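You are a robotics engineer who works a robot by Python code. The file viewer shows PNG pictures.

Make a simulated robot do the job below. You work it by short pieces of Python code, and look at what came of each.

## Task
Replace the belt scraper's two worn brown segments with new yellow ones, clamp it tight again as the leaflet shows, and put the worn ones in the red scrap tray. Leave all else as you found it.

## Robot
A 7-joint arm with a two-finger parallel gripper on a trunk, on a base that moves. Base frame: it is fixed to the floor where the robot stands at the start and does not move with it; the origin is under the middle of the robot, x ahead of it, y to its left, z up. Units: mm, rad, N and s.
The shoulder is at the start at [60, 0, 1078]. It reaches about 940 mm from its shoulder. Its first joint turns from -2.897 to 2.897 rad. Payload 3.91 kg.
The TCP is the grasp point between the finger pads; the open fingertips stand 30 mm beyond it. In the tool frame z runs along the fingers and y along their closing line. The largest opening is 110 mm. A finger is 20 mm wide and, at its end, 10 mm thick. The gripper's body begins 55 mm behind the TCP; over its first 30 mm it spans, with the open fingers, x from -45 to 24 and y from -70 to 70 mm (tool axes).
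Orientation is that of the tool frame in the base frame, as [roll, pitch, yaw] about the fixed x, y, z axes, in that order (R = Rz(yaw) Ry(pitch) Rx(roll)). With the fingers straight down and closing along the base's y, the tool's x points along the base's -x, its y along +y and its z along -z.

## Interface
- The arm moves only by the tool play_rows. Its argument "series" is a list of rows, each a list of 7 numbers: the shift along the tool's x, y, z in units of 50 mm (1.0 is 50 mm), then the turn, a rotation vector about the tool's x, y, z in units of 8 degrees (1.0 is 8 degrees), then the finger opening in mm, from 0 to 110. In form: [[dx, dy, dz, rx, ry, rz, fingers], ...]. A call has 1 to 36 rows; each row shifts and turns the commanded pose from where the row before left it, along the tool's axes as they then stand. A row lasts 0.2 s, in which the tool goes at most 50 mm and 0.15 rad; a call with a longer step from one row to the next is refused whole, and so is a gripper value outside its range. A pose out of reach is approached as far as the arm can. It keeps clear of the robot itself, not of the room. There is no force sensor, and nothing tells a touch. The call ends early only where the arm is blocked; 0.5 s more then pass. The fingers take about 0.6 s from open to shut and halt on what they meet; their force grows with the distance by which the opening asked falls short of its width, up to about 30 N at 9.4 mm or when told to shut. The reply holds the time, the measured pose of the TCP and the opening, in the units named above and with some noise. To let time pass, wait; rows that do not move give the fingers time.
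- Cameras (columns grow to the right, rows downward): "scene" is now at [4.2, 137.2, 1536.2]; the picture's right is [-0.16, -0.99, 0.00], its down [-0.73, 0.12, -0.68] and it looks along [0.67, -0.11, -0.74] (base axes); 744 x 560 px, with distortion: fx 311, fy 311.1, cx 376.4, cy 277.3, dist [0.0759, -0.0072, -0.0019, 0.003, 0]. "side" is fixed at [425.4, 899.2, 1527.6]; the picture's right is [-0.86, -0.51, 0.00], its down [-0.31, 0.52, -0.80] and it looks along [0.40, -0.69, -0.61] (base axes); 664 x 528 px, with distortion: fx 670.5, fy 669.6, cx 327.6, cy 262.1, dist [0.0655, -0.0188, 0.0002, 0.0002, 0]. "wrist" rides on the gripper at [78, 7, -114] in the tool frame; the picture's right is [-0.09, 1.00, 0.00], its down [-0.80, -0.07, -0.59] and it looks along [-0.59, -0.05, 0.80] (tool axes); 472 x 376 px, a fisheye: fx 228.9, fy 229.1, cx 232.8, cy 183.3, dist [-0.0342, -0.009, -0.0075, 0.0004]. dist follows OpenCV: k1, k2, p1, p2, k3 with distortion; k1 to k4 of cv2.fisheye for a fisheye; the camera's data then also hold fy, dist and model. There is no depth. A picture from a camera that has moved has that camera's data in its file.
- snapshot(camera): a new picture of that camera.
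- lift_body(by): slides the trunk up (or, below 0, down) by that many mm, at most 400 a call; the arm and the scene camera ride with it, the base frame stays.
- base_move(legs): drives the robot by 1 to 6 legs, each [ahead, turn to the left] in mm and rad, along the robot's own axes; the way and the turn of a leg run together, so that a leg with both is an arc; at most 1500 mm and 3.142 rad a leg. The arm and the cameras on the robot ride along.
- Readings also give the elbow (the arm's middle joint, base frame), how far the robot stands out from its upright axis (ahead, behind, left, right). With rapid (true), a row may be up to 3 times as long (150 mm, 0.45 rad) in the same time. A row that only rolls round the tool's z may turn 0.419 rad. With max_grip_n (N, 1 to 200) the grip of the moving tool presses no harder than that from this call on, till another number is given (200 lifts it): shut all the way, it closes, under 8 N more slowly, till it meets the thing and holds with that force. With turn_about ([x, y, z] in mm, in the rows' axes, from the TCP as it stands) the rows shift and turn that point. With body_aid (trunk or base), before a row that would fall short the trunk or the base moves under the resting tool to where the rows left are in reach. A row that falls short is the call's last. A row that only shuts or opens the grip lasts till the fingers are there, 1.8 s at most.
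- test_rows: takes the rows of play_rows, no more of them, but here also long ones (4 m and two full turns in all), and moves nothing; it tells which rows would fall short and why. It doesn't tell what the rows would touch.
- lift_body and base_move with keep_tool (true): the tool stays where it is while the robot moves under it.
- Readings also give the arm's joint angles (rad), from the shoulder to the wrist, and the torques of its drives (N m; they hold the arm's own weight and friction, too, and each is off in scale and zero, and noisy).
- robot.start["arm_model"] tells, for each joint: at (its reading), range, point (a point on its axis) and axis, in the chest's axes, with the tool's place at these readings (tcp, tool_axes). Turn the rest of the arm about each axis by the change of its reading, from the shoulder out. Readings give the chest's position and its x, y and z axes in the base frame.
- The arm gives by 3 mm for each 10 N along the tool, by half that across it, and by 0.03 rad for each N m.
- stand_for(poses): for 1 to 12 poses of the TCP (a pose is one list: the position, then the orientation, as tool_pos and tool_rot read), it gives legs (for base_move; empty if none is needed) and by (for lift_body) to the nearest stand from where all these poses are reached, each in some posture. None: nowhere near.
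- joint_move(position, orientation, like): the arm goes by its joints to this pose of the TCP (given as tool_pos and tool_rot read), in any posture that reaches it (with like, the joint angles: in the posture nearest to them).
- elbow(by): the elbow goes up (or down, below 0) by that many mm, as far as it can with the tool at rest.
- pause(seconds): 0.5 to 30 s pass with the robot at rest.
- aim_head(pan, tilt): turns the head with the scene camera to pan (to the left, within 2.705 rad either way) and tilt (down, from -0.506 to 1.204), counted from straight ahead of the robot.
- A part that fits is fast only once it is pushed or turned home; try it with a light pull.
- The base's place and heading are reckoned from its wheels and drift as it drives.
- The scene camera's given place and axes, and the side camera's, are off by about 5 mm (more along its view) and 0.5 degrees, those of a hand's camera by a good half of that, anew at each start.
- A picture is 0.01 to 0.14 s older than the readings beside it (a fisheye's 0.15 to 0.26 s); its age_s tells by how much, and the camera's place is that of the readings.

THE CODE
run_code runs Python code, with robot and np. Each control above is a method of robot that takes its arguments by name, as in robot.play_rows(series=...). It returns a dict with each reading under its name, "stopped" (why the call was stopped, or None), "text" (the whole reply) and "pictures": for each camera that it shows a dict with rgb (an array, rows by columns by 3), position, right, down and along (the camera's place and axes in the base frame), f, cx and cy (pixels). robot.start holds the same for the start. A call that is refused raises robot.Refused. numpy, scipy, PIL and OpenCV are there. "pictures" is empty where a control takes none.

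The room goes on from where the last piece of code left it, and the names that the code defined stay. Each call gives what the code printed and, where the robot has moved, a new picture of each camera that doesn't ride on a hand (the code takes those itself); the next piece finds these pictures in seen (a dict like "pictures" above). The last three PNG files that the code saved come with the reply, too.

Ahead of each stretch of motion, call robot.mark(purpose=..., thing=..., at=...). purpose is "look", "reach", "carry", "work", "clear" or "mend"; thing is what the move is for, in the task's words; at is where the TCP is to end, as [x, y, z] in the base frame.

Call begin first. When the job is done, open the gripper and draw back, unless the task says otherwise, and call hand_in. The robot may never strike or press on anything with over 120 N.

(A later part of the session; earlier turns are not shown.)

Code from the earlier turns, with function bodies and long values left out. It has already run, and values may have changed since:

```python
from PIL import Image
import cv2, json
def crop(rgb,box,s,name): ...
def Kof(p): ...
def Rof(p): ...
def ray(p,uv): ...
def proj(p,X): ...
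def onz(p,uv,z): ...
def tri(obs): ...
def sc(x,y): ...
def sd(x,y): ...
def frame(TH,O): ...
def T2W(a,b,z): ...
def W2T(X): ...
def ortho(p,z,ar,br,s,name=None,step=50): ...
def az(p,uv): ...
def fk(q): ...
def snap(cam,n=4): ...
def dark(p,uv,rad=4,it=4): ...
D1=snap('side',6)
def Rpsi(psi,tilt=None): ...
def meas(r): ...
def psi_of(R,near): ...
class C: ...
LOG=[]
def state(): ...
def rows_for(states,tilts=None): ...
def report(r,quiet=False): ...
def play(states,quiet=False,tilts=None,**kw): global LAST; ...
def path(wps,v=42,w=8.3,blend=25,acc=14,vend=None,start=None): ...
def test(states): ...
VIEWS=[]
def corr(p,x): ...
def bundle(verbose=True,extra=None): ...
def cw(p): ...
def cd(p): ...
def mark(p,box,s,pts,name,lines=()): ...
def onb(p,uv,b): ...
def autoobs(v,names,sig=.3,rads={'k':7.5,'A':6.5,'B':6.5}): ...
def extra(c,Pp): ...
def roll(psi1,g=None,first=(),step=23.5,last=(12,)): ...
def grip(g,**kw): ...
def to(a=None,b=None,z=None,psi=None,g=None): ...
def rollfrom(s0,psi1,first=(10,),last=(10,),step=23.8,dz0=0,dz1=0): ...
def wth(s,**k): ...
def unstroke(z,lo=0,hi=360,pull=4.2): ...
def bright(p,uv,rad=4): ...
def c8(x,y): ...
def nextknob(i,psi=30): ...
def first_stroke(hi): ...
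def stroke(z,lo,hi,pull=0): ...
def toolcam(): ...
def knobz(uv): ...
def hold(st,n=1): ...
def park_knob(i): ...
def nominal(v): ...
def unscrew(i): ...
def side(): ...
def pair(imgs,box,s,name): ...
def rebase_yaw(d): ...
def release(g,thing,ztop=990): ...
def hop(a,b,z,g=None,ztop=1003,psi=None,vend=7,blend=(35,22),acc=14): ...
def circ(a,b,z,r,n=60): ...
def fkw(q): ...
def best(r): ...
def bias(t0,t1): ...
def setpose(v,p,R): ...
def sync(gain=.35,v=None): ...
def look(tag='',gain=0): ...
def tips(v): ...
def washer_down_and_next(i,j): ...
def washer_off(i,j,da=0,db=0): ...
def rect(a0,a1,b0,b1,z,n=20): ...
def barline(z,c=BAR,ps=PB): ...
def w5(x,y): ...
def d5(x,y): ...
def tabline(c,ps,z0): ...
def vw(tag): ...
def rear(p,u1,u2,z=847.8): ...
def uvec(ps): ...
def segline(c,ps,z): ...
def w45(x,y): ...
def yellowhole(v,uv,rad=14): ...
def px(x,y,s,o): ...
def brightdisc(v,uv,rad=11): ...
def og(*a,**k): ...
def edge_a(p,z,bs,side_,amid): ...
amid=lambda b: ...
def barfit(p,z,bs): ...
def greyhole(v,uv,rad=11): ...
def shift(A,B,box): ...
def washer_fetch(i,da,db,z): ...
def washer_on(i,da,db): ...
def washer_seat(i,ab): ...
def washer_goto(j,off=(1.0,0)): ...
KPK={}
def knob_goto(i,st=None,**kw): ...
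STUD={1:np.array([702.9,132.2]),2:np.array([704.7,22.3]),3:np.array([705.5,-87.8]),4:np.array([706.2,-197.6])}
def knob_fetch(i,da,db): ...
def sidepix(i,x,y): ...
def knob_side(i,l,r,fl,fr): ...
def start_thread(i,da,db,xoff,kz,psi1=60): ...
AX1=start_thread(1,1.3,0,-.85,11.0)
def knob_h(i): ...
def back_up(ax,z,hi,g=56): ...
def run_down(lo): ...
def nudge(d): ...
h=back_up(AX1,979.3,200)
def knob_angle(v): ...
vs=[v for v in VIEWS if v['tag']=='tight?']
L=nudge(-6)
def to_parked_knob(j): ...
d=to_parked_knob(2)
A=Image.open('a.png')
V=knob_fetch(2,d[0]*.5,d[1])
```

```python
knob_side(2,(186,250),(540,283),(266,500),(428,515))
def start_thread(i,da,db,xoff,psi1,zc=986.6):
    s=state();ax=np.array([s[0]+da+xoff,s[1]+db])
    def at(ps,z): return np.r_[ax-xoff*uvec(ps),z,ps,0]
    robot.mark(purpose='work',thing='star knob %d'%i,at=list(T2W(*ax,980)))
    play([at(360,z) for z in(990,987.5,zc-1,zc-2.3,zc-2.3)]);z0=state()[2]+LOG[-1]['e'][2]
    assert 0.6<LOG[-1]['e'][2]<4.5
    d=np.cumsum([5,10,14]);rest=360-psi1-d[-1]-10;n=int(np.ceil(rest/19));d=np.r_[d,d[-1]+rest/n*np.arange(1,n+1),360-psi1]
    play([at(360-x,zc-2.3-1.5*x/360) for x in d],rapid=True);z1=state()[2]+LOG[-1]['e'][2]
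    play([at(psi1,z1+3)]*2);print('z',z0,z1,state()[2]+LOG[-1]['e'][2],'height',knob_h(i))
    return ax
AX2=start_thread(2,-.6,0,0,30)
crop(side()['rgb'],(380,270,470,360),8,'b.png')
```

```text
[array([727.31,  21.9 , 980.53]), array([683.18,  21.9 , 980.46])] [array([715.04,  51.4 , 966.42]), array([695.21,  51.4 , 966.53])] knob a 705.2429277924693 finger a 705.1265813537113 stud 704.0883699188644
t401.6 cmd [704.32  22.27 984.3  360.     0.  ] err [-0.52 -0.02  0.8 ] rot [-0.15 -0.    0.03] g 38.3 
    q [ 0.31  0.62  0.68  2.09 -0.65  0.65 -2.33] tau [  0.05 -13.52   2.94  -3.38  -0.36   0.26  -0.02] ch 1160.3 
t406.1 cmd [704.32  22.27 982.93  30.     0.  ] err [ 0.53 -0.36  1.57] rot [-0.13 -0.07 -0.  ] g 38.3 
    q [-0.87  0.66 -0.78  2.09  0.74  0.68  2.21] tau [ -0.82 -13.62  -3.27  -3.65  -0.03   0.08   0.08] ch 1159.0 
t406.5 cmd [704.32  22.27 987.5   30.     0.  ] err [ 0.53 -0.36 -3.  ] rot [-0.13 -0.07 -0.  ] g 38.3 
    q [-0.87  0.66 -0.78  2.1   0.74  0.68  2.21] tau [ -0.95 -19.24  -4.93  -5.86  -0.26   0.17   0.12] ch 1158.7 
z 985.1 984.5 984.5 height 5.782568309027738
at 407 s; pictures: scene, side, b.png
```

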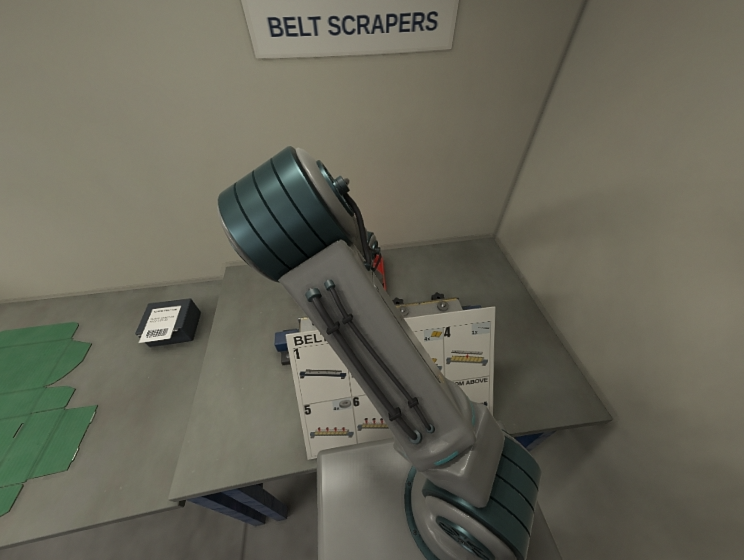

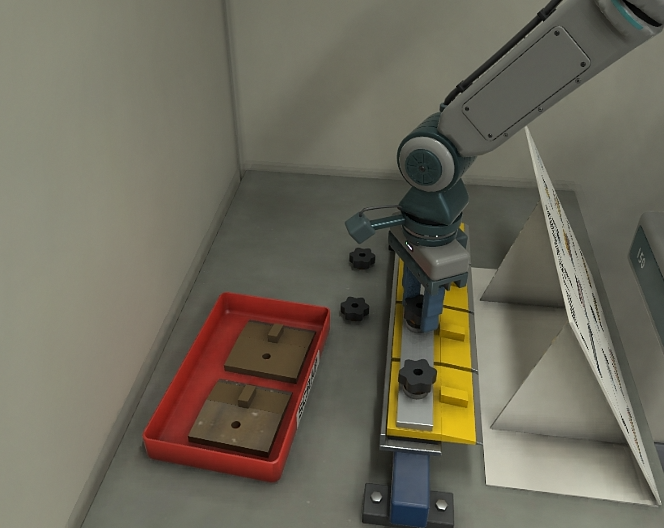

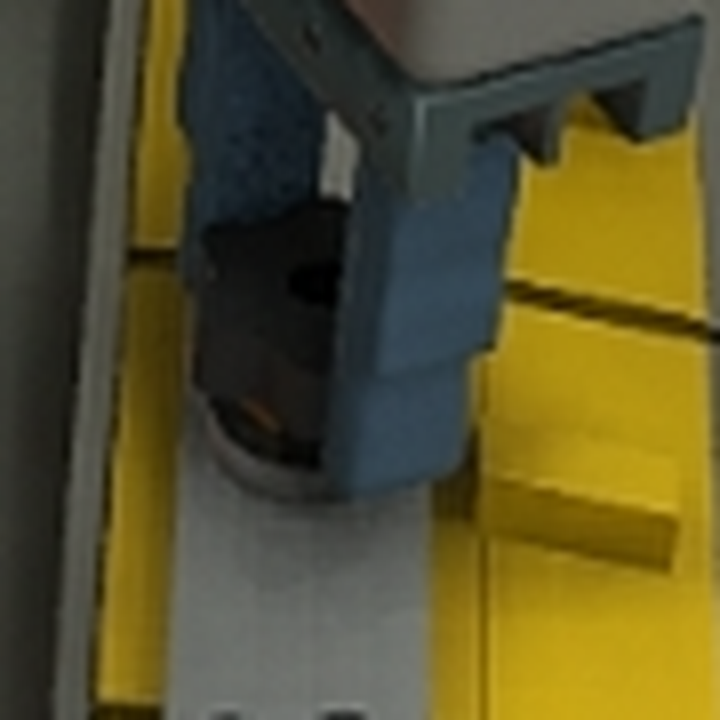

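```python
def screw_home(i,ax,lo,hi_last,done,margin=45,lomin=None):
    lomin=lo-12 if lomin is None else lomin
    z=983.9-(done-300)/240
    for k in range(3):
        h=back_up(ax,z,lo+300);run_down(lo);z-=1.25;done+=300;print(h,'done',done,'tau7',LOG[-1]['tau'][6])
        assert LOG[-1]['g']<39.2
    h=back_up(ax,z,hi_last);stop=hi_last-(1551-done);print(h,'expected stop',stop)
    s2=to(g=0);play(np.vstack([[s2],rollfrom(s2,stop+margin,first=(8,),last=(16,12,8),dz0=-.7)]));L=LOG[-1]
    while not(L['tau'][6]>.85 and L['g']>39.0):
        if state()[3]-14<lomin: print('range end');return False
        L=nudge(-14)
    V=look('tight');print('total',done+hi_last-state()[3],'slip',knob_angle(V),'lag',L['w'][2],'tau7',L['tau'][6]);return True
ok=screw_home(2,AX2,30,390,330);print(ok,knob_h(2))
mark(cw(look('t')),(150,90,320,210),5,[],'a.png')
```

```text
t414.2 cmd [704.26  22.29 982.43  30.     0.  ] err [0.72 0.22 0.47] rot [ 0.06 -0.03 -0.35] g 38.0 
    q [-0.85  0.66 -0.76  2.1   0.74  0.68  2.21] tau [ -1.36 -15.06  -3.23  -4.29   0.12   0.39   0.08] ch 1159.0 
[229.22 163.35] done 630 tau7 0.08
t421.7 cmd [704.57  22.14 981.28  30.     0.  ] err [-0.13 -0.17 -0.48] rot [ 0.14 -0.18 -0.29] g 38.1 
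    q [-0.85  0.66 -0.76  2.1   0.75  0.68  2.21] tau [ -0.09 -16.82  -4.79  -4.78  -0.26   0.    -0.08] ch 1158.8 
[229.64 164.41] done 930 tau7 -0.08
t429.3 cmd [704.13  22.34 979.98  30.     0.  ] err [-1.1  -0.64  0.22] rot [ 0.19 -0.15 -0.4 ] g 38.5 
    q [-0.85  0.66 -0.76  2.1   0.75  0.67  2.21] tau [ -0.92 -16.53  -3.48  -5.33  -0.1    0.31   0.06] ch 1158.5 
[229.2  163.69] done 1230 tau7 0.06
[230.41 162.43] expected stop 69
t438.0 cmd [704.27  22.31 979.42 114.     0.  ] err [ 0.84 -0.29 -0.12] rot [ 0.03 -0.21  0.17] g 38.5 
    q [-0.59  0.56 -0.43  2.1   0.43  0.56  1.01] tau [ -1.03 -15.81  -1.25  -3.72   0.31   0.56   0.43] ch 1158.6 
psi 100 lag 0.59 tau7 0.53 g 38.5
psi 86 lag 0.66 tau7 0.56 g 38.5
psi 72 lag 0.97 tau7 0.63 g 38.3
psi 58 lag 0.93 tau7 0.79 g 38.3
psi 44 lag 1.47 tau7 1.01 g 38.5
psi 30 lag 1.03 tau7 0.87 g 41.6
total 1590.0 slip -14.90494707749234 lag 1.029156511794912 tau7 0.87
True -0.0053137309586190895
at 443 s; pictures: scene, side, a.png
```

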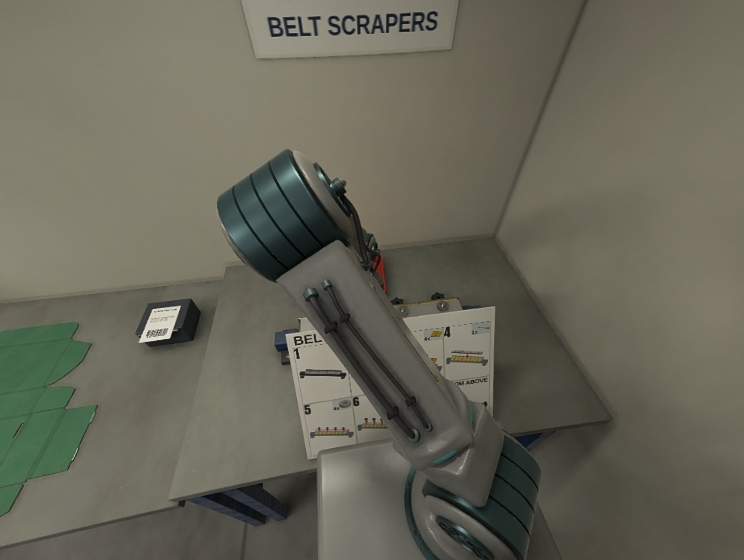

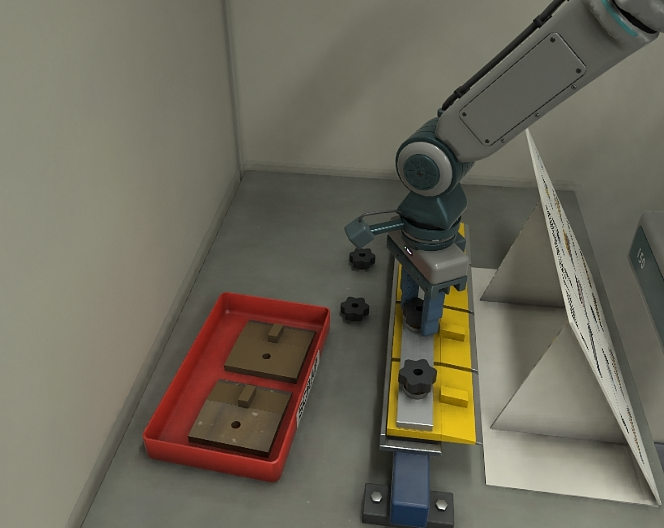

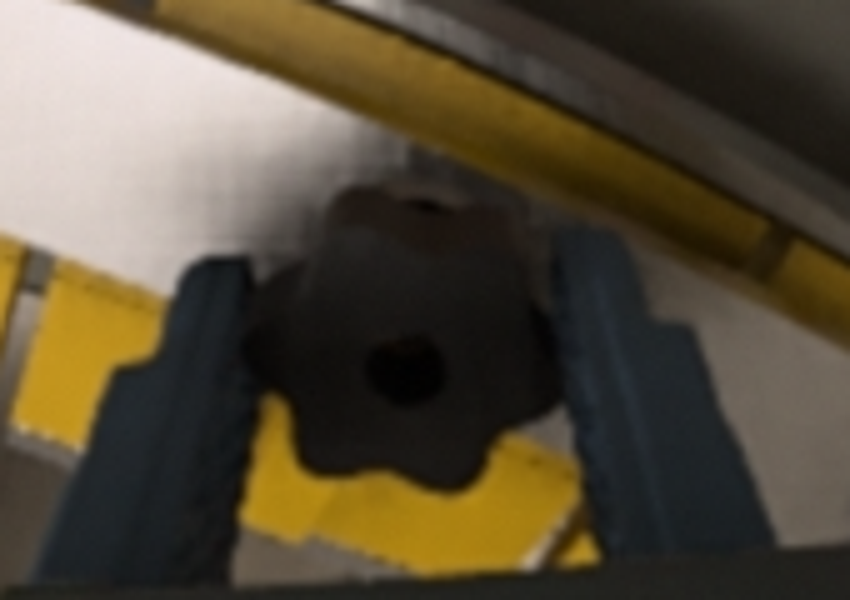

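```python
d=to_parked_knob(3);print(d)
A=Image.open('a.png');A.load();A.save('c.png')
assert abs(d[0])<3 and abs(d[1])<3
V=knob_fetch(3,d[0]*.5,d[1])
```

```text
28
every row is in reach
t450.3 cmd [796.69 -94.65 872.5  360.    56.  ] err [-1.38 -1.03  0.3 ] rot [-0.32 -0.23 -0.37] g 56.5 
    q [ 0.32  0.92  0.39  1.8  -0.63  0.55 -2.65] tau [ -1.01 -21.69   3.73  -3.83  -0.22   0.07   0.09] ch 1158.5 
pick [230.47 162.21] [796.11 -94.78 860.12] [796.32 -94.67 872.62 359.94  56.  ]
(np.float64(-0.21425566662287565), np.float64(-0.10812166802831769))
t454.1 cmd [705.5 -87.8 993.  360.    0. ] err [ 0.3  -0.41  0.  ] rot [ 0.21 -0.06 -0.31] g 38.6 
    q [ 0.47  0.54  0.54  2.13 -0.49  0.59 -2.71] tau [ -0.88 -16.15   3.48  -4.96  -0.24   0.06   0.04] ch 1159.0 
[705.52 -87.84 992.85 359.91   0.  ] hole [230.25 160.98] [ 0.   -0.06 13.7 ] [706.35 -87.85 980.55] g 38.6
at 454 s; pictures: scene, side, c.png, a.png, b.png
```

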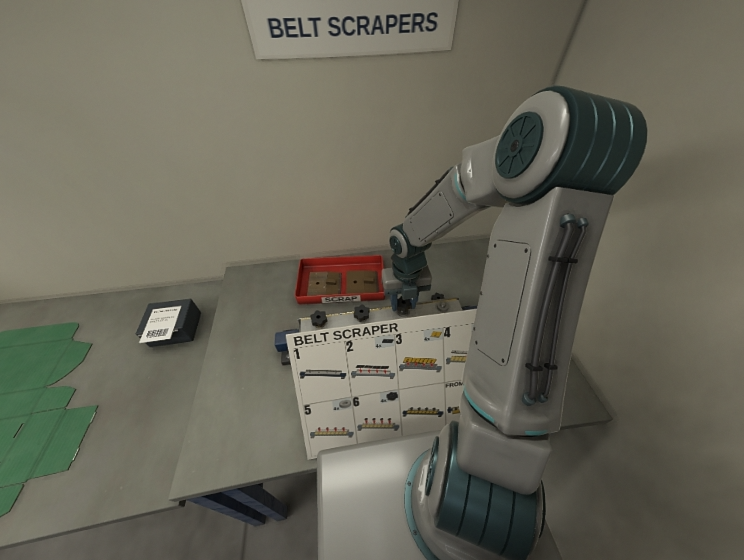

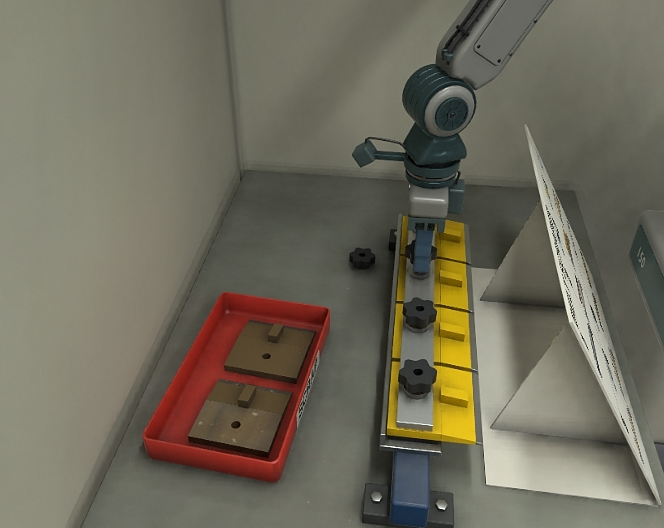

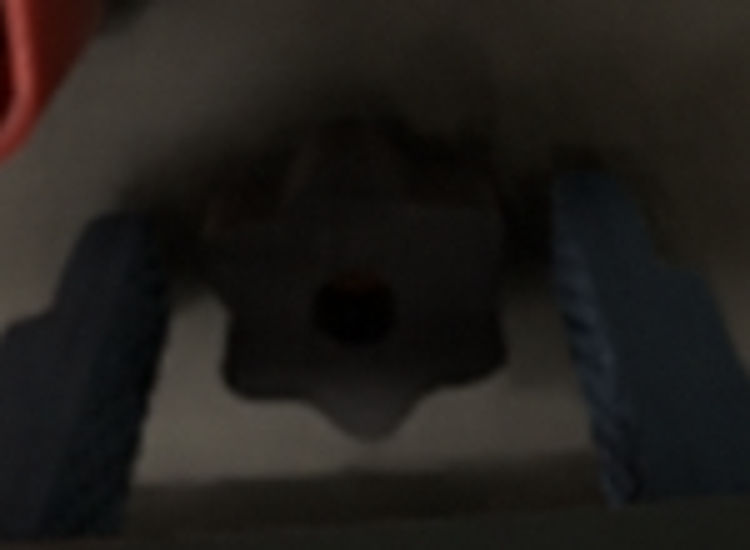

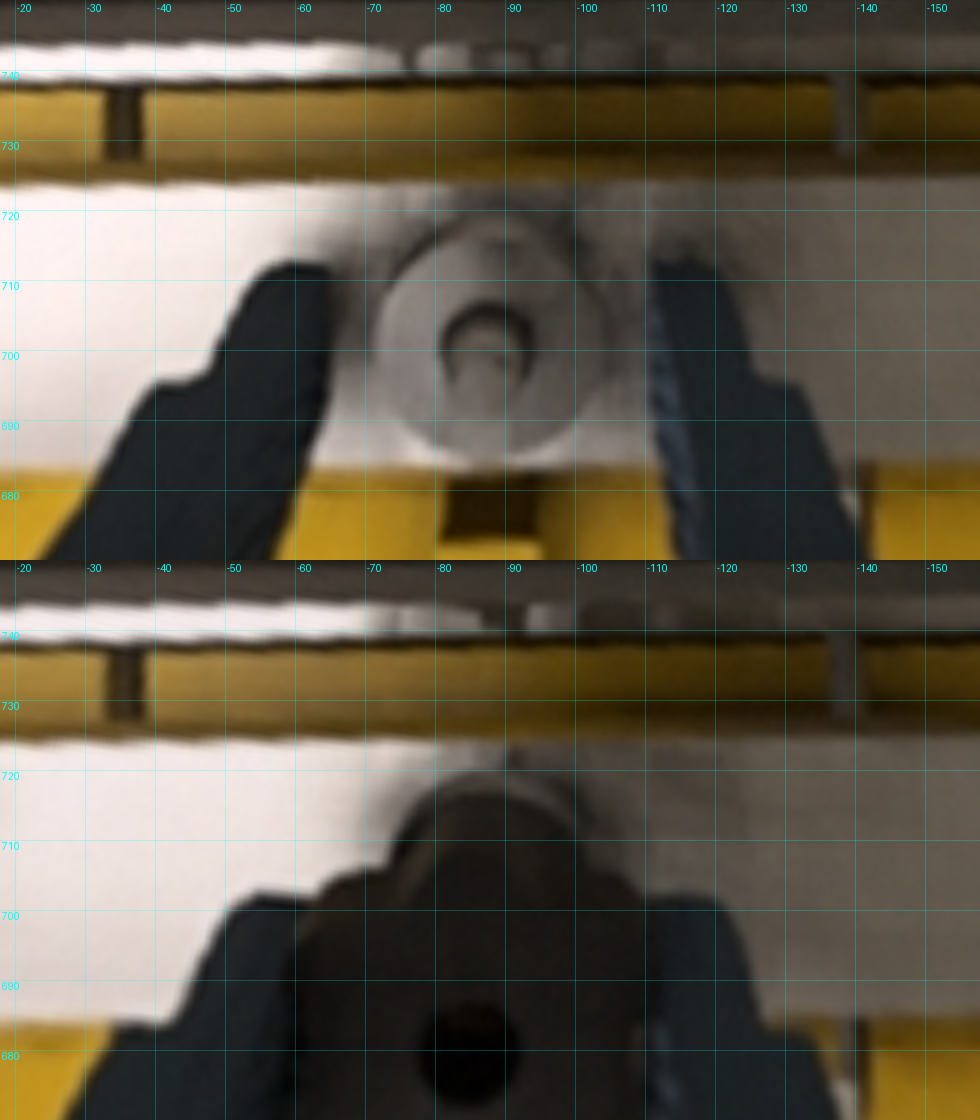

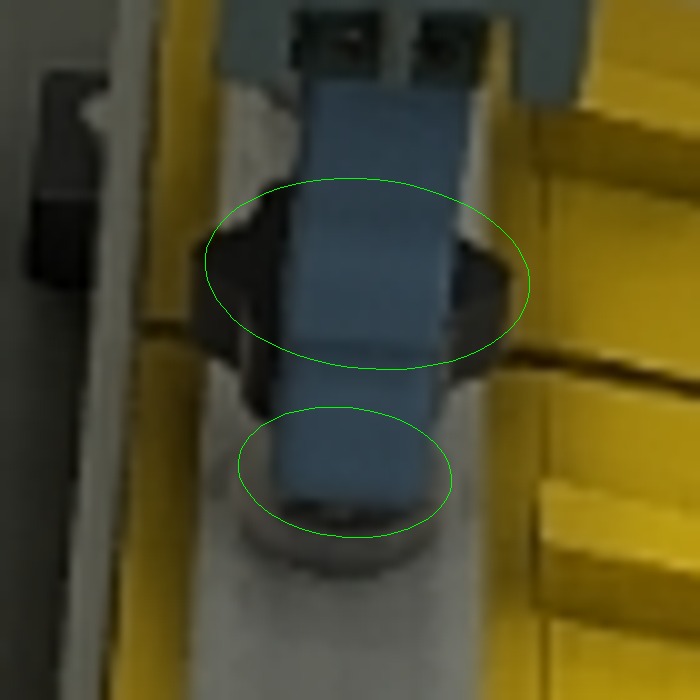

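```python
knob_side(3,(194,262),(513,288),(276,480),(425,490))
AX3=start_thread(3,-1.2,0,.6,0)
```

```text
[array([728.79, -88.  , 979.84]), array([684.94, -88.  , 979.9 ])] [array([715.25, -58.5 , 965.73]), array([695.14, -58.5 , 966.23])] knob a 706.866974978642 finger a 705.197970709684 stud 704.9482752805435
t455.2 cmd [704.32 -87.84 984.3  360.     0.  ] err [-0.39  1.38  3.  ] rot [ 0.21 -0.06 -0.25] g 38.6 
    q [ 0.46  0.55  0.53  2.14 -0.5   0.57 -2.7 ] tau [ -0.37 -13.7    2.6   -4.2   -0.27   0.27  -0.02] ch 1159.1 
t459.8 cmd [704.32 -87.84 982.8    0.     0.  ] err [-0.69  0.64  2.4 ] rot [ 0.09 -0.11  0.26] g 38.6 
    q [-0.78  0.76 -1.    2.14  0.96  0.8   2.29] tau [ -0.28 -13.47  -4.1   -3.46   0.02  -0.05   0.12] ch 1158.2 
t460.3 cmd [704.32 -87.84 988.2    0.     0.  ] err [-0.6  0.6 -2.9] rot [ 0.09 -0.11  0.26] g 38.6 
    q [-0.78  0.76 -1.01  2.14  0.96  0.8   2.29] tau [  0.46 -16.78  -6.91  -5.03  -0.3   -0.1    0.03] ch 1157.4 
z 987.3 985.2 985.3 height 3.6298354603375174
at 460 s; pictures: scene, side
```

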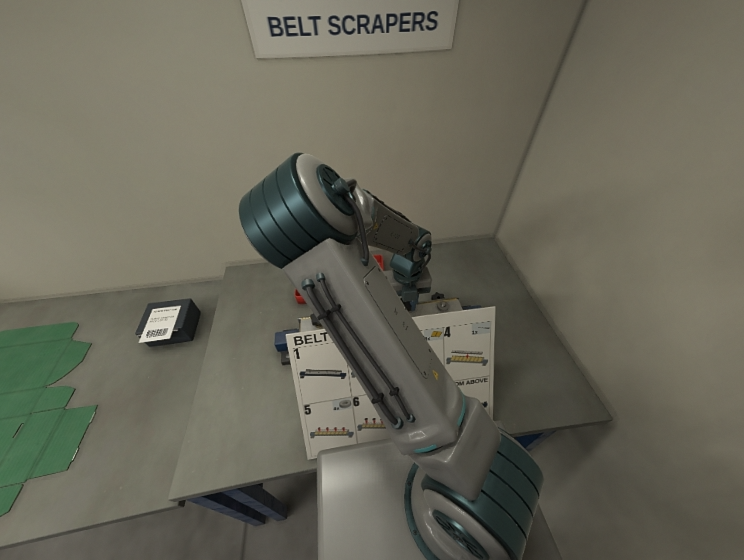

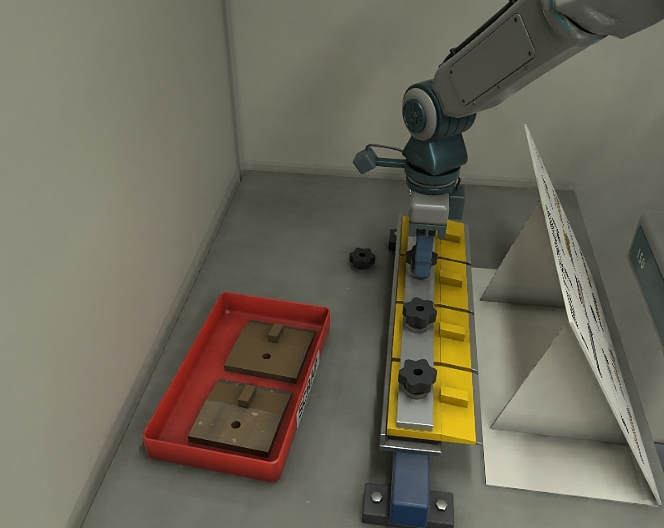

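```python
ok=screw_home(3,AX3,0,360,360,margin=10);print(ok)
mark(cw(look('t')),(150,90,320,210),5,[],'a.png')
```

```text
t467.8 cmd [705.   -87.99 982.45   0.     0.  ] err [ 0.7   0.58 -0.95] rot [0.09 0.06 0.2 ] g 38.4 
    q [-0.78  0.77 -1.01  2.13  0.97  0.8   2.28] tau [ -0.62 -14.42  -5.72  -2.51  -0.63   0.41   0.07] ch 1159.2 
[228.53 162.79] done 660 tau7 0.07
t475.1 cmd [704.99 -87.96 981.27   0.     0.  ] err [ 0.87  0.16 -0.27] rot [ 0.09 -0.11 -0.08] g 38.4 
    q [-0.79  0.79 -1.02  2.14  1.    0.81  2.26] tau [  0.43 -14.21  -6.06  -2.17  -0.66   0.31   0.07] ch 1159.4 
[229.19 164.07] done 960 tau7 0.07
t482.3 cmd [704.83 -87.79 979.98   0.     0.  ] err [ 0.5   0.54 -0.68] rot [-0.03 -0.11 -0.54] g 38.4 
    q [-0.79  0.79 -1.02  2.14  1.    0.81  2.27] tau [ -1.45 -14.85  -4.82  -2.51  -0.35   0.39   0.08] ch 1159.2 
[229.17 164.09] done 1260 tau7 0.08
[229.36 162.84] expected stop 69
t490.5 cmd [704.93 -87.91 979.18  79.     0.  ] err [-0.23  0.16  0.12] rot [0.02 0.09 0.56] g 38.2 
    q [-0.58  0.63 -0.72  2.13  0.72  0.64  1.1 ] tau [ -1.08 -14.9   -2.55  -3.11   0.43   0.86   0.57] ch 1158.7 
psi 65 lag 0.92 tau7 0.60 g 38.2
psi 51 lag 0.60 tau7 0.68 g 38.2
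psi 37 lag 1.42 tau7 0.95 g 38.3
psi 23 lag 1.33 tau7 0.79 g 41.0
psi 9 lag 0.77 tau7 0.71 g 42.7
psi -5 lag 0.56 tau7 0.47 g 41.9
range end
False
at 495 s; pictures: scene, side, a.png
```

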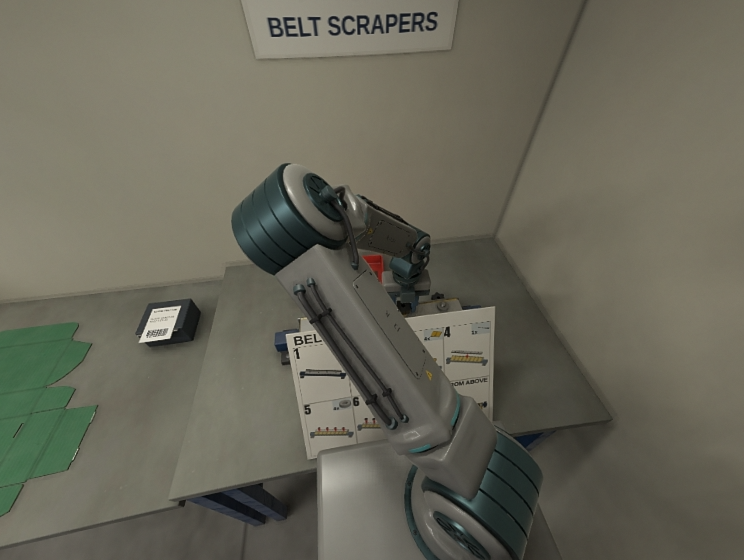

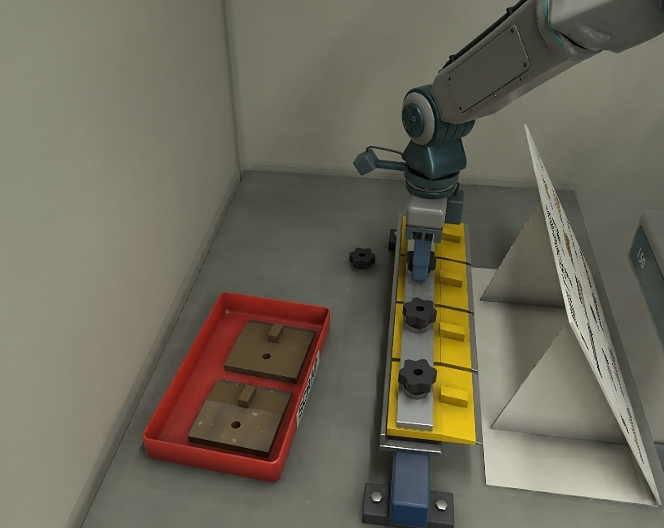

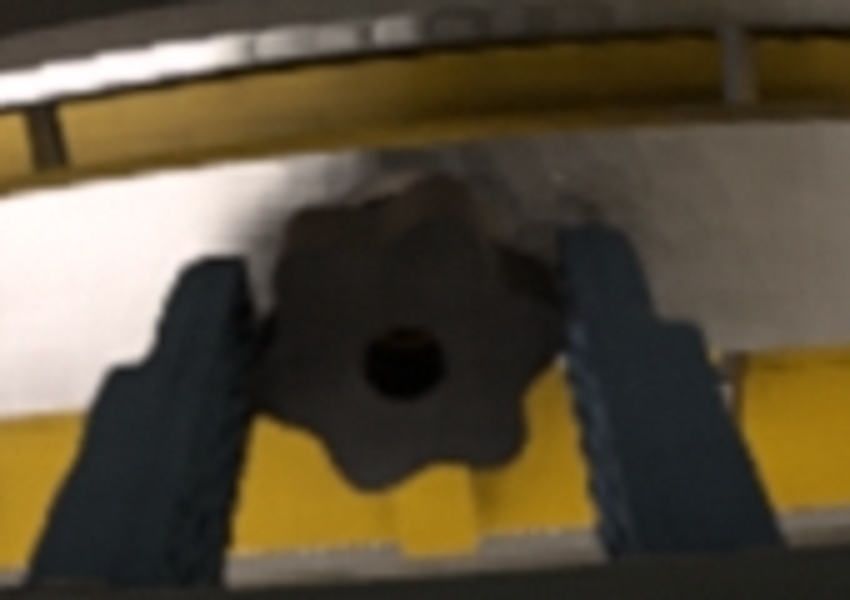

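```python
def screw_home(i,ax,lo,hi_last,done,total=1570,lomin=None):
    lomin=lo-12 if lomin is None else lomin
    z=983.9-(done-300)/240
    for k in range(3):
        h=back_up(ax,z,lo+300);run_down(lo);z-=1.25;done+=300;print(h,'done',done,'tau7',LOG[-1]['tau'][6])
        assert LOG[-1]['g']<39.2
    h=back_up(ax,z,hi_last);stop=hi_last-(total-done);print(h,'expected stop',stop)
    s2=to(g=0);play(np.vstack([[s2],rollfrom(s2,stop+8,first=(8,),last=(18,14,10,8),dz0=-.7)]));L=LOG[-1]
    while not(L['g']>39.2):
        if state()[3]-12<lomin: print('range end');return False
        L=nudge(-12 if L['tau'][6]<.85 else -8)
    V=look('tight');print('total',done+hi_last-state()[3],'slip',knob_angle(V),'lag',L['w'][2],'tau7',L['tau'][6]);return True
d=to_parked_knob(4);print(d)
A=Image.open('a.png');A.load();A.save('c.png')
assert abs(d[0])<3 and abs(d[1])<3
STUD[4]=np.array([705.6,-197.6])
V=knob_fetch(4,d[0]*.5+.4,d[1])
```

```text
30
every row is in reach
t502.0 cmd [ 797.88 -223.46  872.5   360.     56.  ] err [-0.55  0.21  0.8 ] rot [-0.26  0.06 -0.2 ] g 55.7 
    q [ 0.65  0.99  0.52  1.71 -0.76  0.66 -2.83] tau [ -0.84 -20.84   4.53  -4.66  -0.26   0.08   0.06] ch 1157.8 
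pick [232.14 161.5 ] [ 798.14 -224.62  860.08] [ 797.96 -223.39  872.58  359.96   56.  ]
(np.float64(0.18536032682652603), np.float64(-1.2299261307789777))
t505.7 cmd [ 705.6 -197.6  993.   360.     0. ] err [-0.71  0.26 -1.1 ] rot [-0.15  0.06 -0.2 ] g 38.3 
    q [ 0.87  0.63  0.74  2.08 -0.68  0.69 -2.81] tau [ -0.88 -16.54   4.74  -4.54  -0.21   0.07   0.09] ch 1159.6 
[ 705.46 -197.41  992.62  359.97    0.  ] hole [230.33 162.41] [ 0.    0.01 11.86] [ 705.18 -197.41  980.32] g 38.3
at 506 s; pictures: scene, side, c.png, a.png, b.png
```

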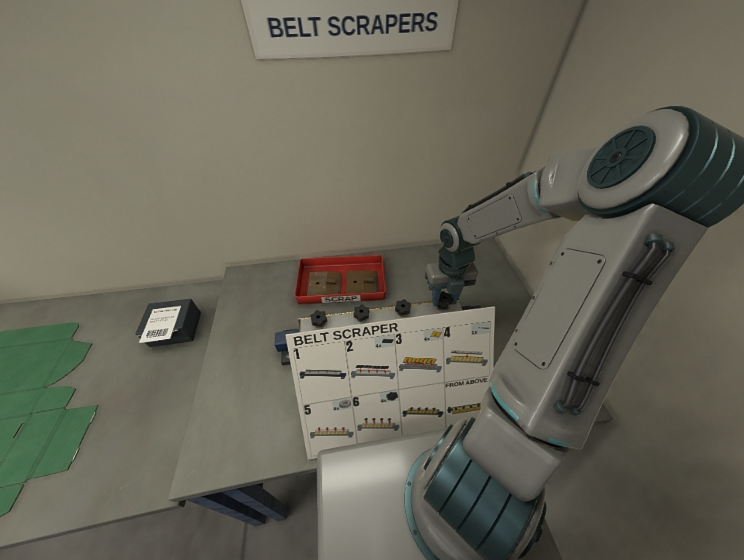

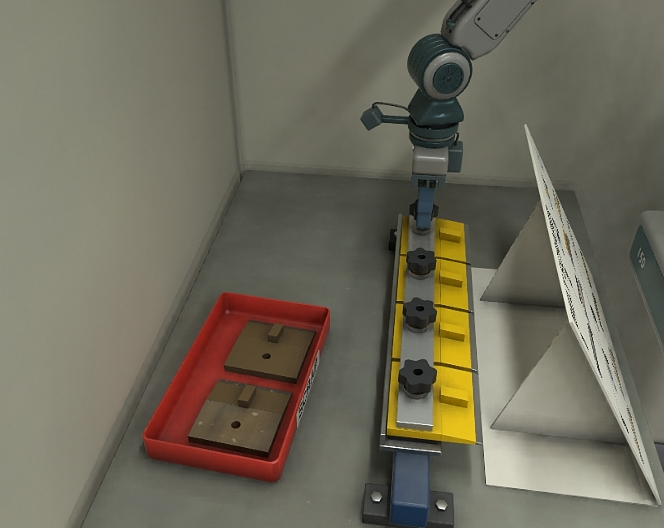

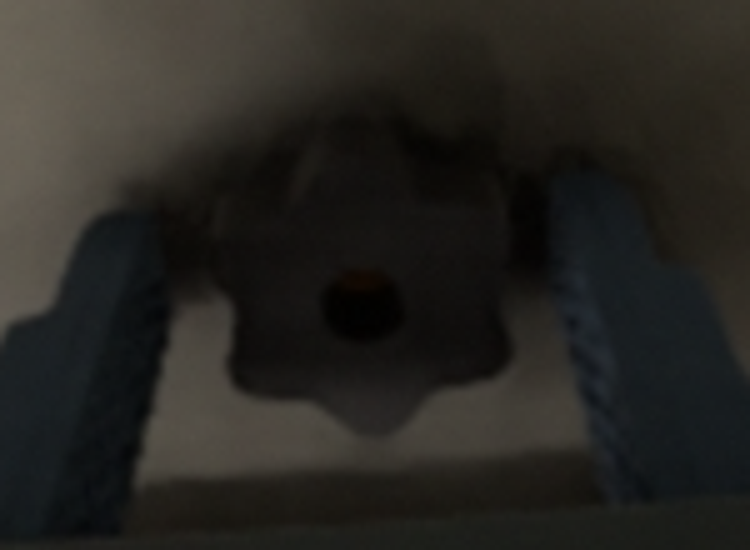

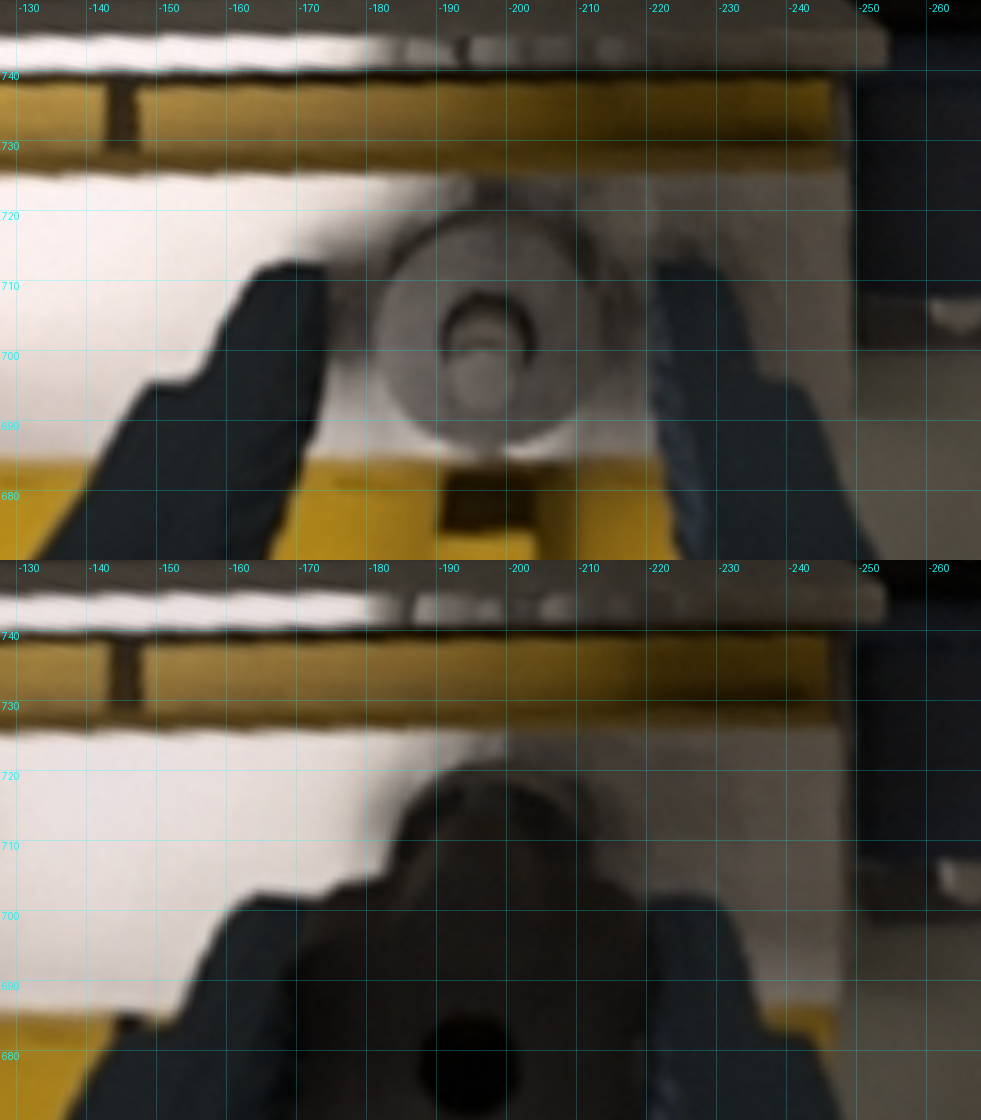

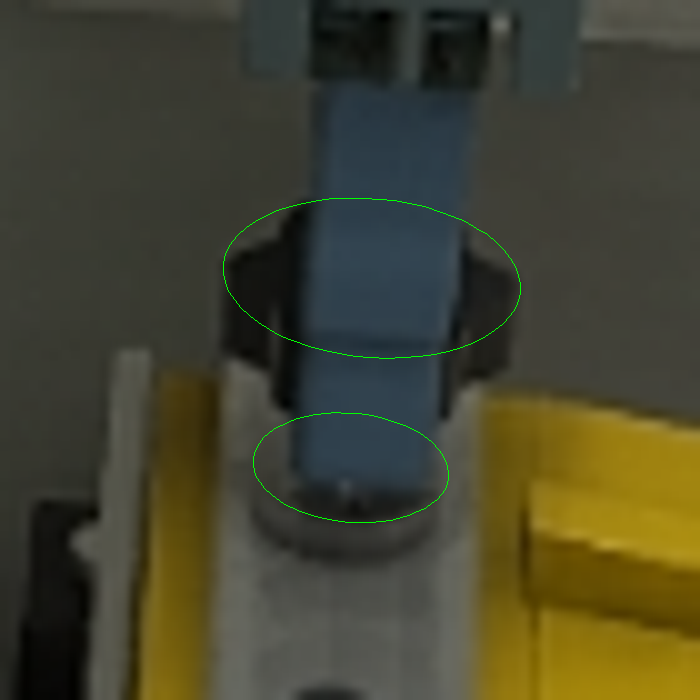

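```python
knob_side(4,(225,268),(517,290),(296,465),(433,475))
AX4=start_thread(4,.7,0,0,0)
```

```text
[array([ 727.71, -197.7 ,  979.93]), array([ 683.9, -197.7,  979.9])] [array([ 714.77, -168.2 ,  964.98]), array([ 694.5 , -168.2 ,  965.11])] knob a 705.8073383816543 finger a 704.6357316265223 stud 705.8316334507755
t506.8 cmd [ 706.16 -197.41  984.3   360.      0.  ] err [ 0.17 -0.63  2.4 ] rot [-0.26  0.06 -0.2 ] g 38.3 
    q [ 0.86  0.64  0.73  2.08 -0.7   0.68 -2.8 ] tau [ -0.27 -15.73   4.25  -3.62  -0.26   0.17   0.07] ch 1159.6 
t511.4 cmd [ 706.16 -197.41  982.8     0.      0.  ] err [-0.14 -0.61  1.3 ] rot [-0.09 -0.    0.26] g 38.3 
    q [-0.38  0.69 -0.82  2.08  0.79  0.72  2.19] tau [ -0.87 -13.98  -3.12  -2.43  -0.25   0.27   0.02] ch 1159.6 
t511.8 cmd [ 706.16 -197.41  987.1     0.      0.  ] err [-0.14 -0.61 -3.  ] rot [-0.09  0.11  0.26] g 38.3 
    q [-0.39  0.69 -0.82  2.08  0.79  0.72  2.19] tau [ -1.16 -18.61  -5.44  -4.85  -0.48   0.61   0.06] ch 1159.0 
z 986.7 984.1 984.1 height -9.005509095413458
at 512 s; pictures: scene, side
```

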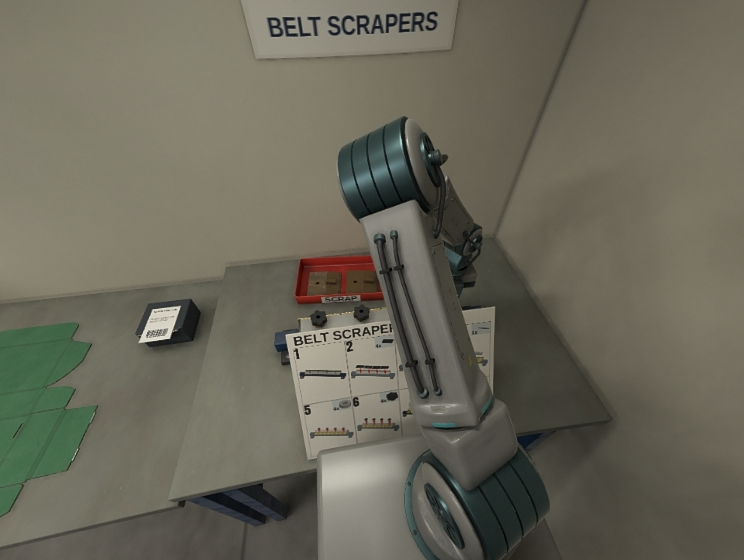

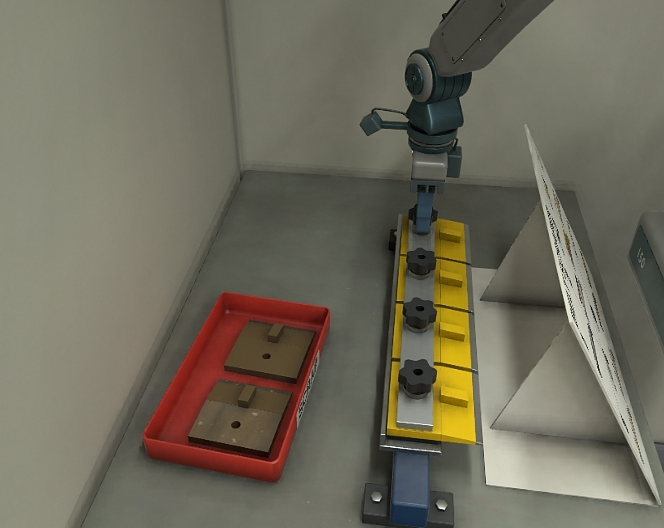

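```python
print(state())
print(AX4)
print(LOG[-1])
import inspect
```

```text
[ 706.16 -197.41  987.1     0.      0.  ]
[ 706.16 -197.41]
{'t': 511.8, 'cmd': array([ 706.16, -197.41,  987.1 ,    0.  ,    0.  ]), 'e': array([-0.14, -0.61, -3.  ]), 'w': array([-0.09,  0.11,  0.26]), 'q': array([-0.39,  0.69, -0.82,  2.08,  0.79,  0.72,  2.19]), 'tau': array([ -1.16, -18.61,  -5.44,  -4.85,  -0.48,   0.61,   0.06]), 'g': 38.3, 'chest': array([ 242.2,   10.9, 1159. ])}
at 512 s; pictures: none, as the robot has not moved
```

```python
robot.mark(purpose='work',thing='star knob 4',at=list(T2W(AX4[0],AX4[1],979.3)))
ok=screw_home(4,AX4,0,360,360)
print(ok,state(),LOG[-1])
```

```text
t519.2 cmd [ 706.04 -197.53  982.4    -0.      0.  ] err [-0.06 -0.05  0.1 ] rot [ 0.09 -0.29 -0.14] g 38.3 
    q [-0.38  0.69 -0.82  2.08  0.8   0.71  2.18] tau [ -0.61 -14.18  -3.56  -2.63  -0.3    0.58  -0.01] ch 1158.9 
[229.7  162.74] done 660 tau7 -0.01
t526.5 cmd [ 706.17 -197.18  981.32    0.      0.  ] err [-0.52 -0.15  0.08] rot [-0.03 -0.06 -0.14] g 38.6 
    q [-0.38  0.7  -0.82  2.08  0.8   0.72  2.18] tau [ -0.88 -15.82  -3.81  -4.87   0.16   0.36   0.08] ch 1159.0 
[229.73 163.  ] done 960 tau7 0.08
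t533.7 cmd [ 706.12 -197.41  980.08    0.      0.  ] err [ 0.33 -0.36  0.12] rot [ 0.15 -0.   -0.31] g 38.1 
    q [-0.38  0.7  -0.82  2.08  0.8   0.72  2.18] tau [ -0.95 -15.96  -3.85  -4.15   0.07   0.16  -0.05] ch 1159.1 
[229.86 163.57] done 1260 tau7 -0.05
[229.57 163.13] expected stop 50
t542.1 cmd [ 706.25 -197.29  979.04   58.      0.  ] err [ 0.17 -0.8   0.46] rot [-0.01 -0.24  0.53] g 38.4 
    q [-0.2   0.61 -0.58  2.08  0.57  0.61  1.34] tau [ -0.7  -16.01  -2.38  -3.31   0.3    0.85   0.5 ] ch 1159.1 
psi 46 lag 0.79 tau7 0.64 g 38.4
psi 34 lag 0.92 tau7 0.71 g 38.4
psi 22 lag 0.89 tau7 0.78 g 38.4
psi 10 lag 1.61 tau7 1.03 g 39.3
total 1610.0 slip -1.591693073644837 lag 1.605372263214355 tau7 1.03
True [ 706.25 -197.29  979.04   10.      0.  ] {'t': 544.9, 'cmd': array([ 706.25, -197.29,  979.04,   10.  ,    0.  ]), 'e': array([-0.79, -0.5 ,  0.56]), 'w': array([-0.18, -0.15,  1.61]), 'q': array([-0.34,  0.68, -0.77,  2.08,  0.76,  0.68,  2.01]), 'tau': array([ -0.46, -15.77,  -4.1 ,  -3.56,   0.79,   0.64,   1.03]), 'g': 39.3, 'chest': array([ 240.9,   10.3, 1159.1])}
at 545 s; pictures: scene, side
```

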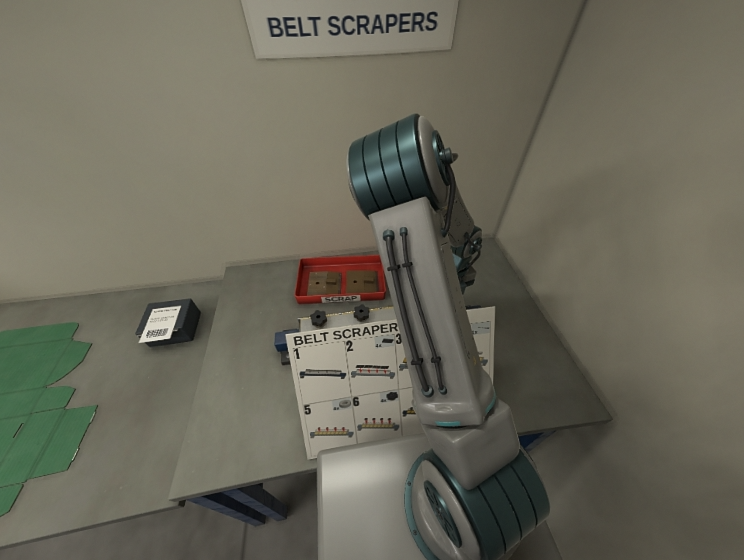

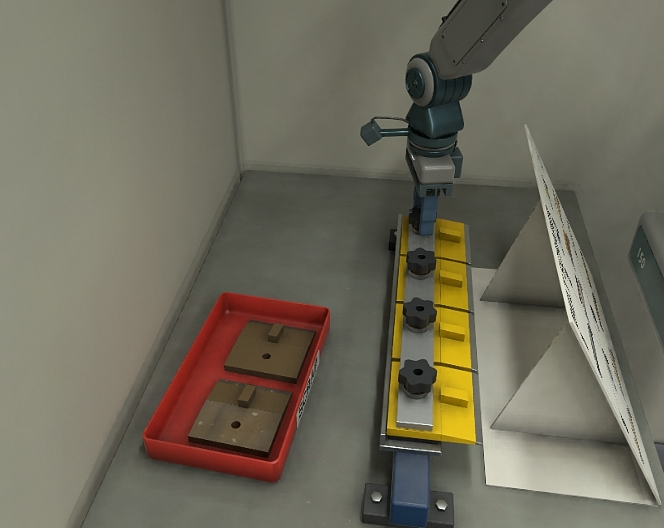

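```python
s=state()
P=path([wth(s,g=56),wth(s,z=1040,g=66),np.array([715,-170,1190,10,80])]) if False else None
```

```text
at 545 s; pictures: none, as the robot has not moved
```

```python
s=state()
end=np.array([715.,-185.,1170.,10.,80.])
s1=wth(s,g=56)
P=path([wth(s1,z=1045,g=62),end],start=s1,blend=25)
out=robot.test_rows(series=rows_for([s1]+list(P)));print(out['text'])
print(np.round(P,1))
```

```text
every row is in reach
[[ 706.2 -197.3  986.4   10.    56.7]
 [ 706.2 -197.3 1006.1   10.    58.5]
 [ 706.5 -197.  1038.1   10.    61.5]
 [ 708.3 -194.4 1074.8   10.    66.3]
 [ 710.9 -190.8 1111.4   10.    71.6]
 [ 713.1 -187.6 1143.1   10.    76.1]
 [ 714.5 -185.7 1162.7   10.    78.9]
 [ 715.  -185.  1170.    10.    80. ]]
at 545 s; pictures: scene, side
```

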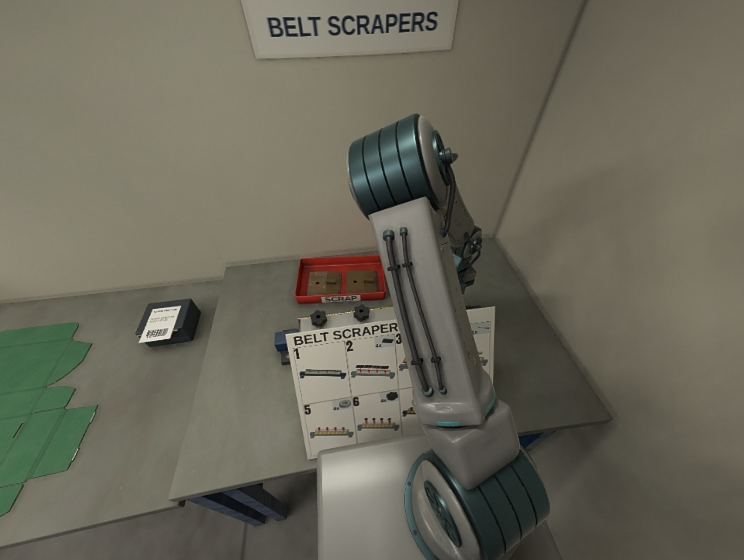

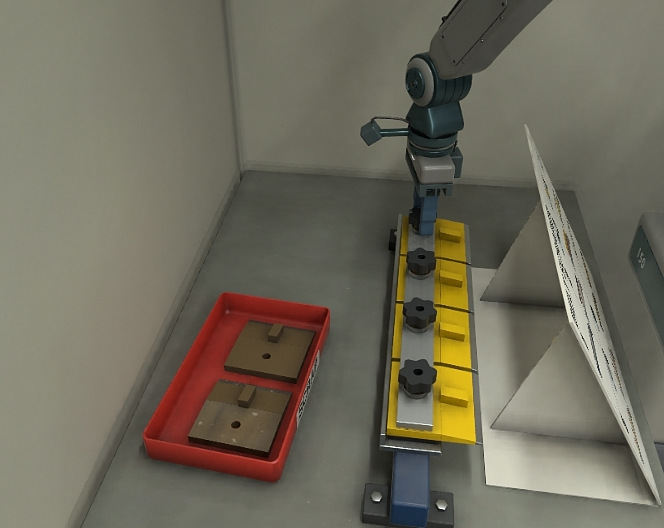

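```python
robot.mark(purpose='clear',thing='star knob 4',at=list(T2W(*end[:3])))
play([s1]+list(P))
print([round(float(knob_h(i)),2) for i in (1,2,3,4)])
Dn=snap('side',4)
print(type(Dn), type(D1))
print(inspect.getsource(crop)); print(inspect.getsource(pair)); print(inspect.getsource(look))
```

```text
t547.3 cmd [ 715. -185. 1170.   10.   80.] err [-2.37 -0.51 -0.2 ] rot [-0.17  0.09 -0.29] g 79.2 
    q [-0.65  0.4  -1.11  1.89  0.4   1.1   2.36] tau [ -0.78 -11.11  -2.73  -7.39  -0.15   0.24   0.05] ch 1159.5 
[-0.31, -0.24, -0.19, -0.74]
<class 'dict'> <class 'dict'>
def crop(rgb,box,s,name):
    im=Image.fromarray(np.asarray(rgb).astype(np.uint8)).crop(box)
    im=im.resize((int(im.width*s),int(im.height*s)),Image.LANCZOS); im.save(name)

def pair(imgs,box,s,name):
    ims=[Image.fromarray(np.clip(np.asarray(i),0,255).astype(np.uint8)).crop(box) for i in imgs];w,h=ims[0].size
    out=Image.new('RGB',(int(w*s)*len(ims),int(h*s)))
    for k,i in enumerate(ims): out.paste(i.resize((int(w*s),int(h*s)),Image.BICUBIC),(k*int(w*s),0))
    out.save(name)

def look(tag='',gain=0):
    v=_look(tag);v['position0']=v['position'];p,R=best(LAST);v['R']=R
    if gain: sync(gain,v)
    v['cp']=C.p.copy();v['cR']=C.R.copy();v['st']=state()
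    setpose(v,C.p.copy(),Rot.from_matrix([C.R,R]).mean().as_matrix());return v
at 547 s; pictures: scene, side
```

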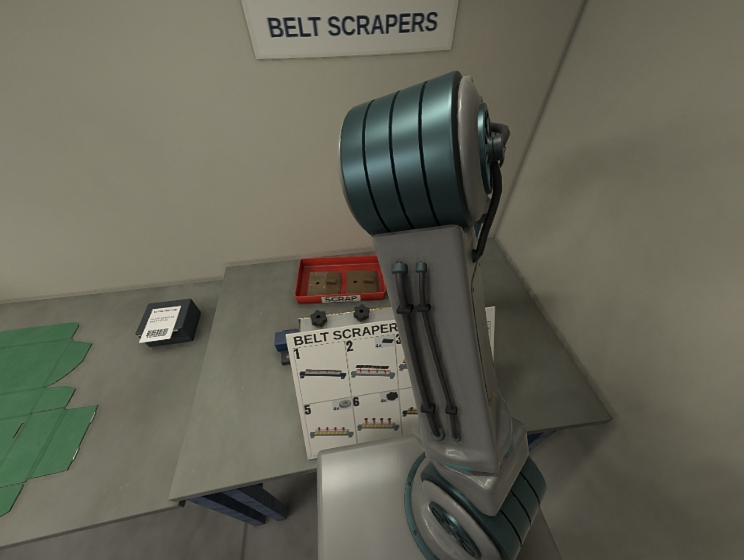

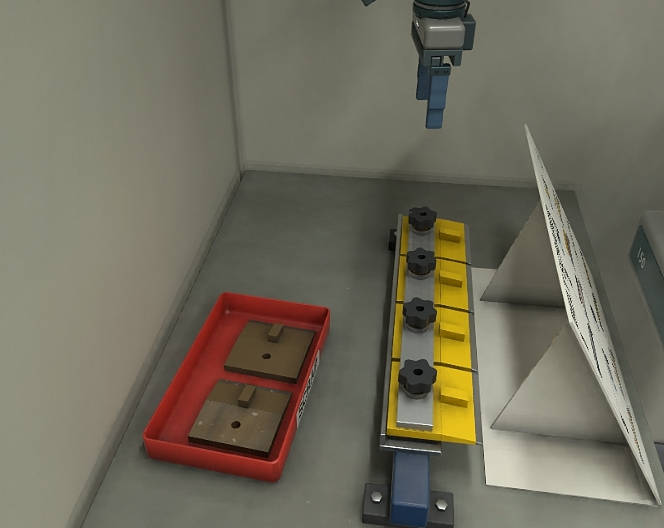

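```python
pair([D1['rgb'],Dn['rgb']],(350,190,510,470),4,'final_pair.png')
W=snap('wrist',3);crop(W['rgb'],(0,0,472,376),2.5,'final_wrist.png')
pair([robot.start['pictures']['side']['rgb'],Dn['rgb']],(0,0,664,528),1.2,'final_all.png')
```

```text
at 547 s; pictures: final_pair.png, final_wrist.png, final_all.png
```

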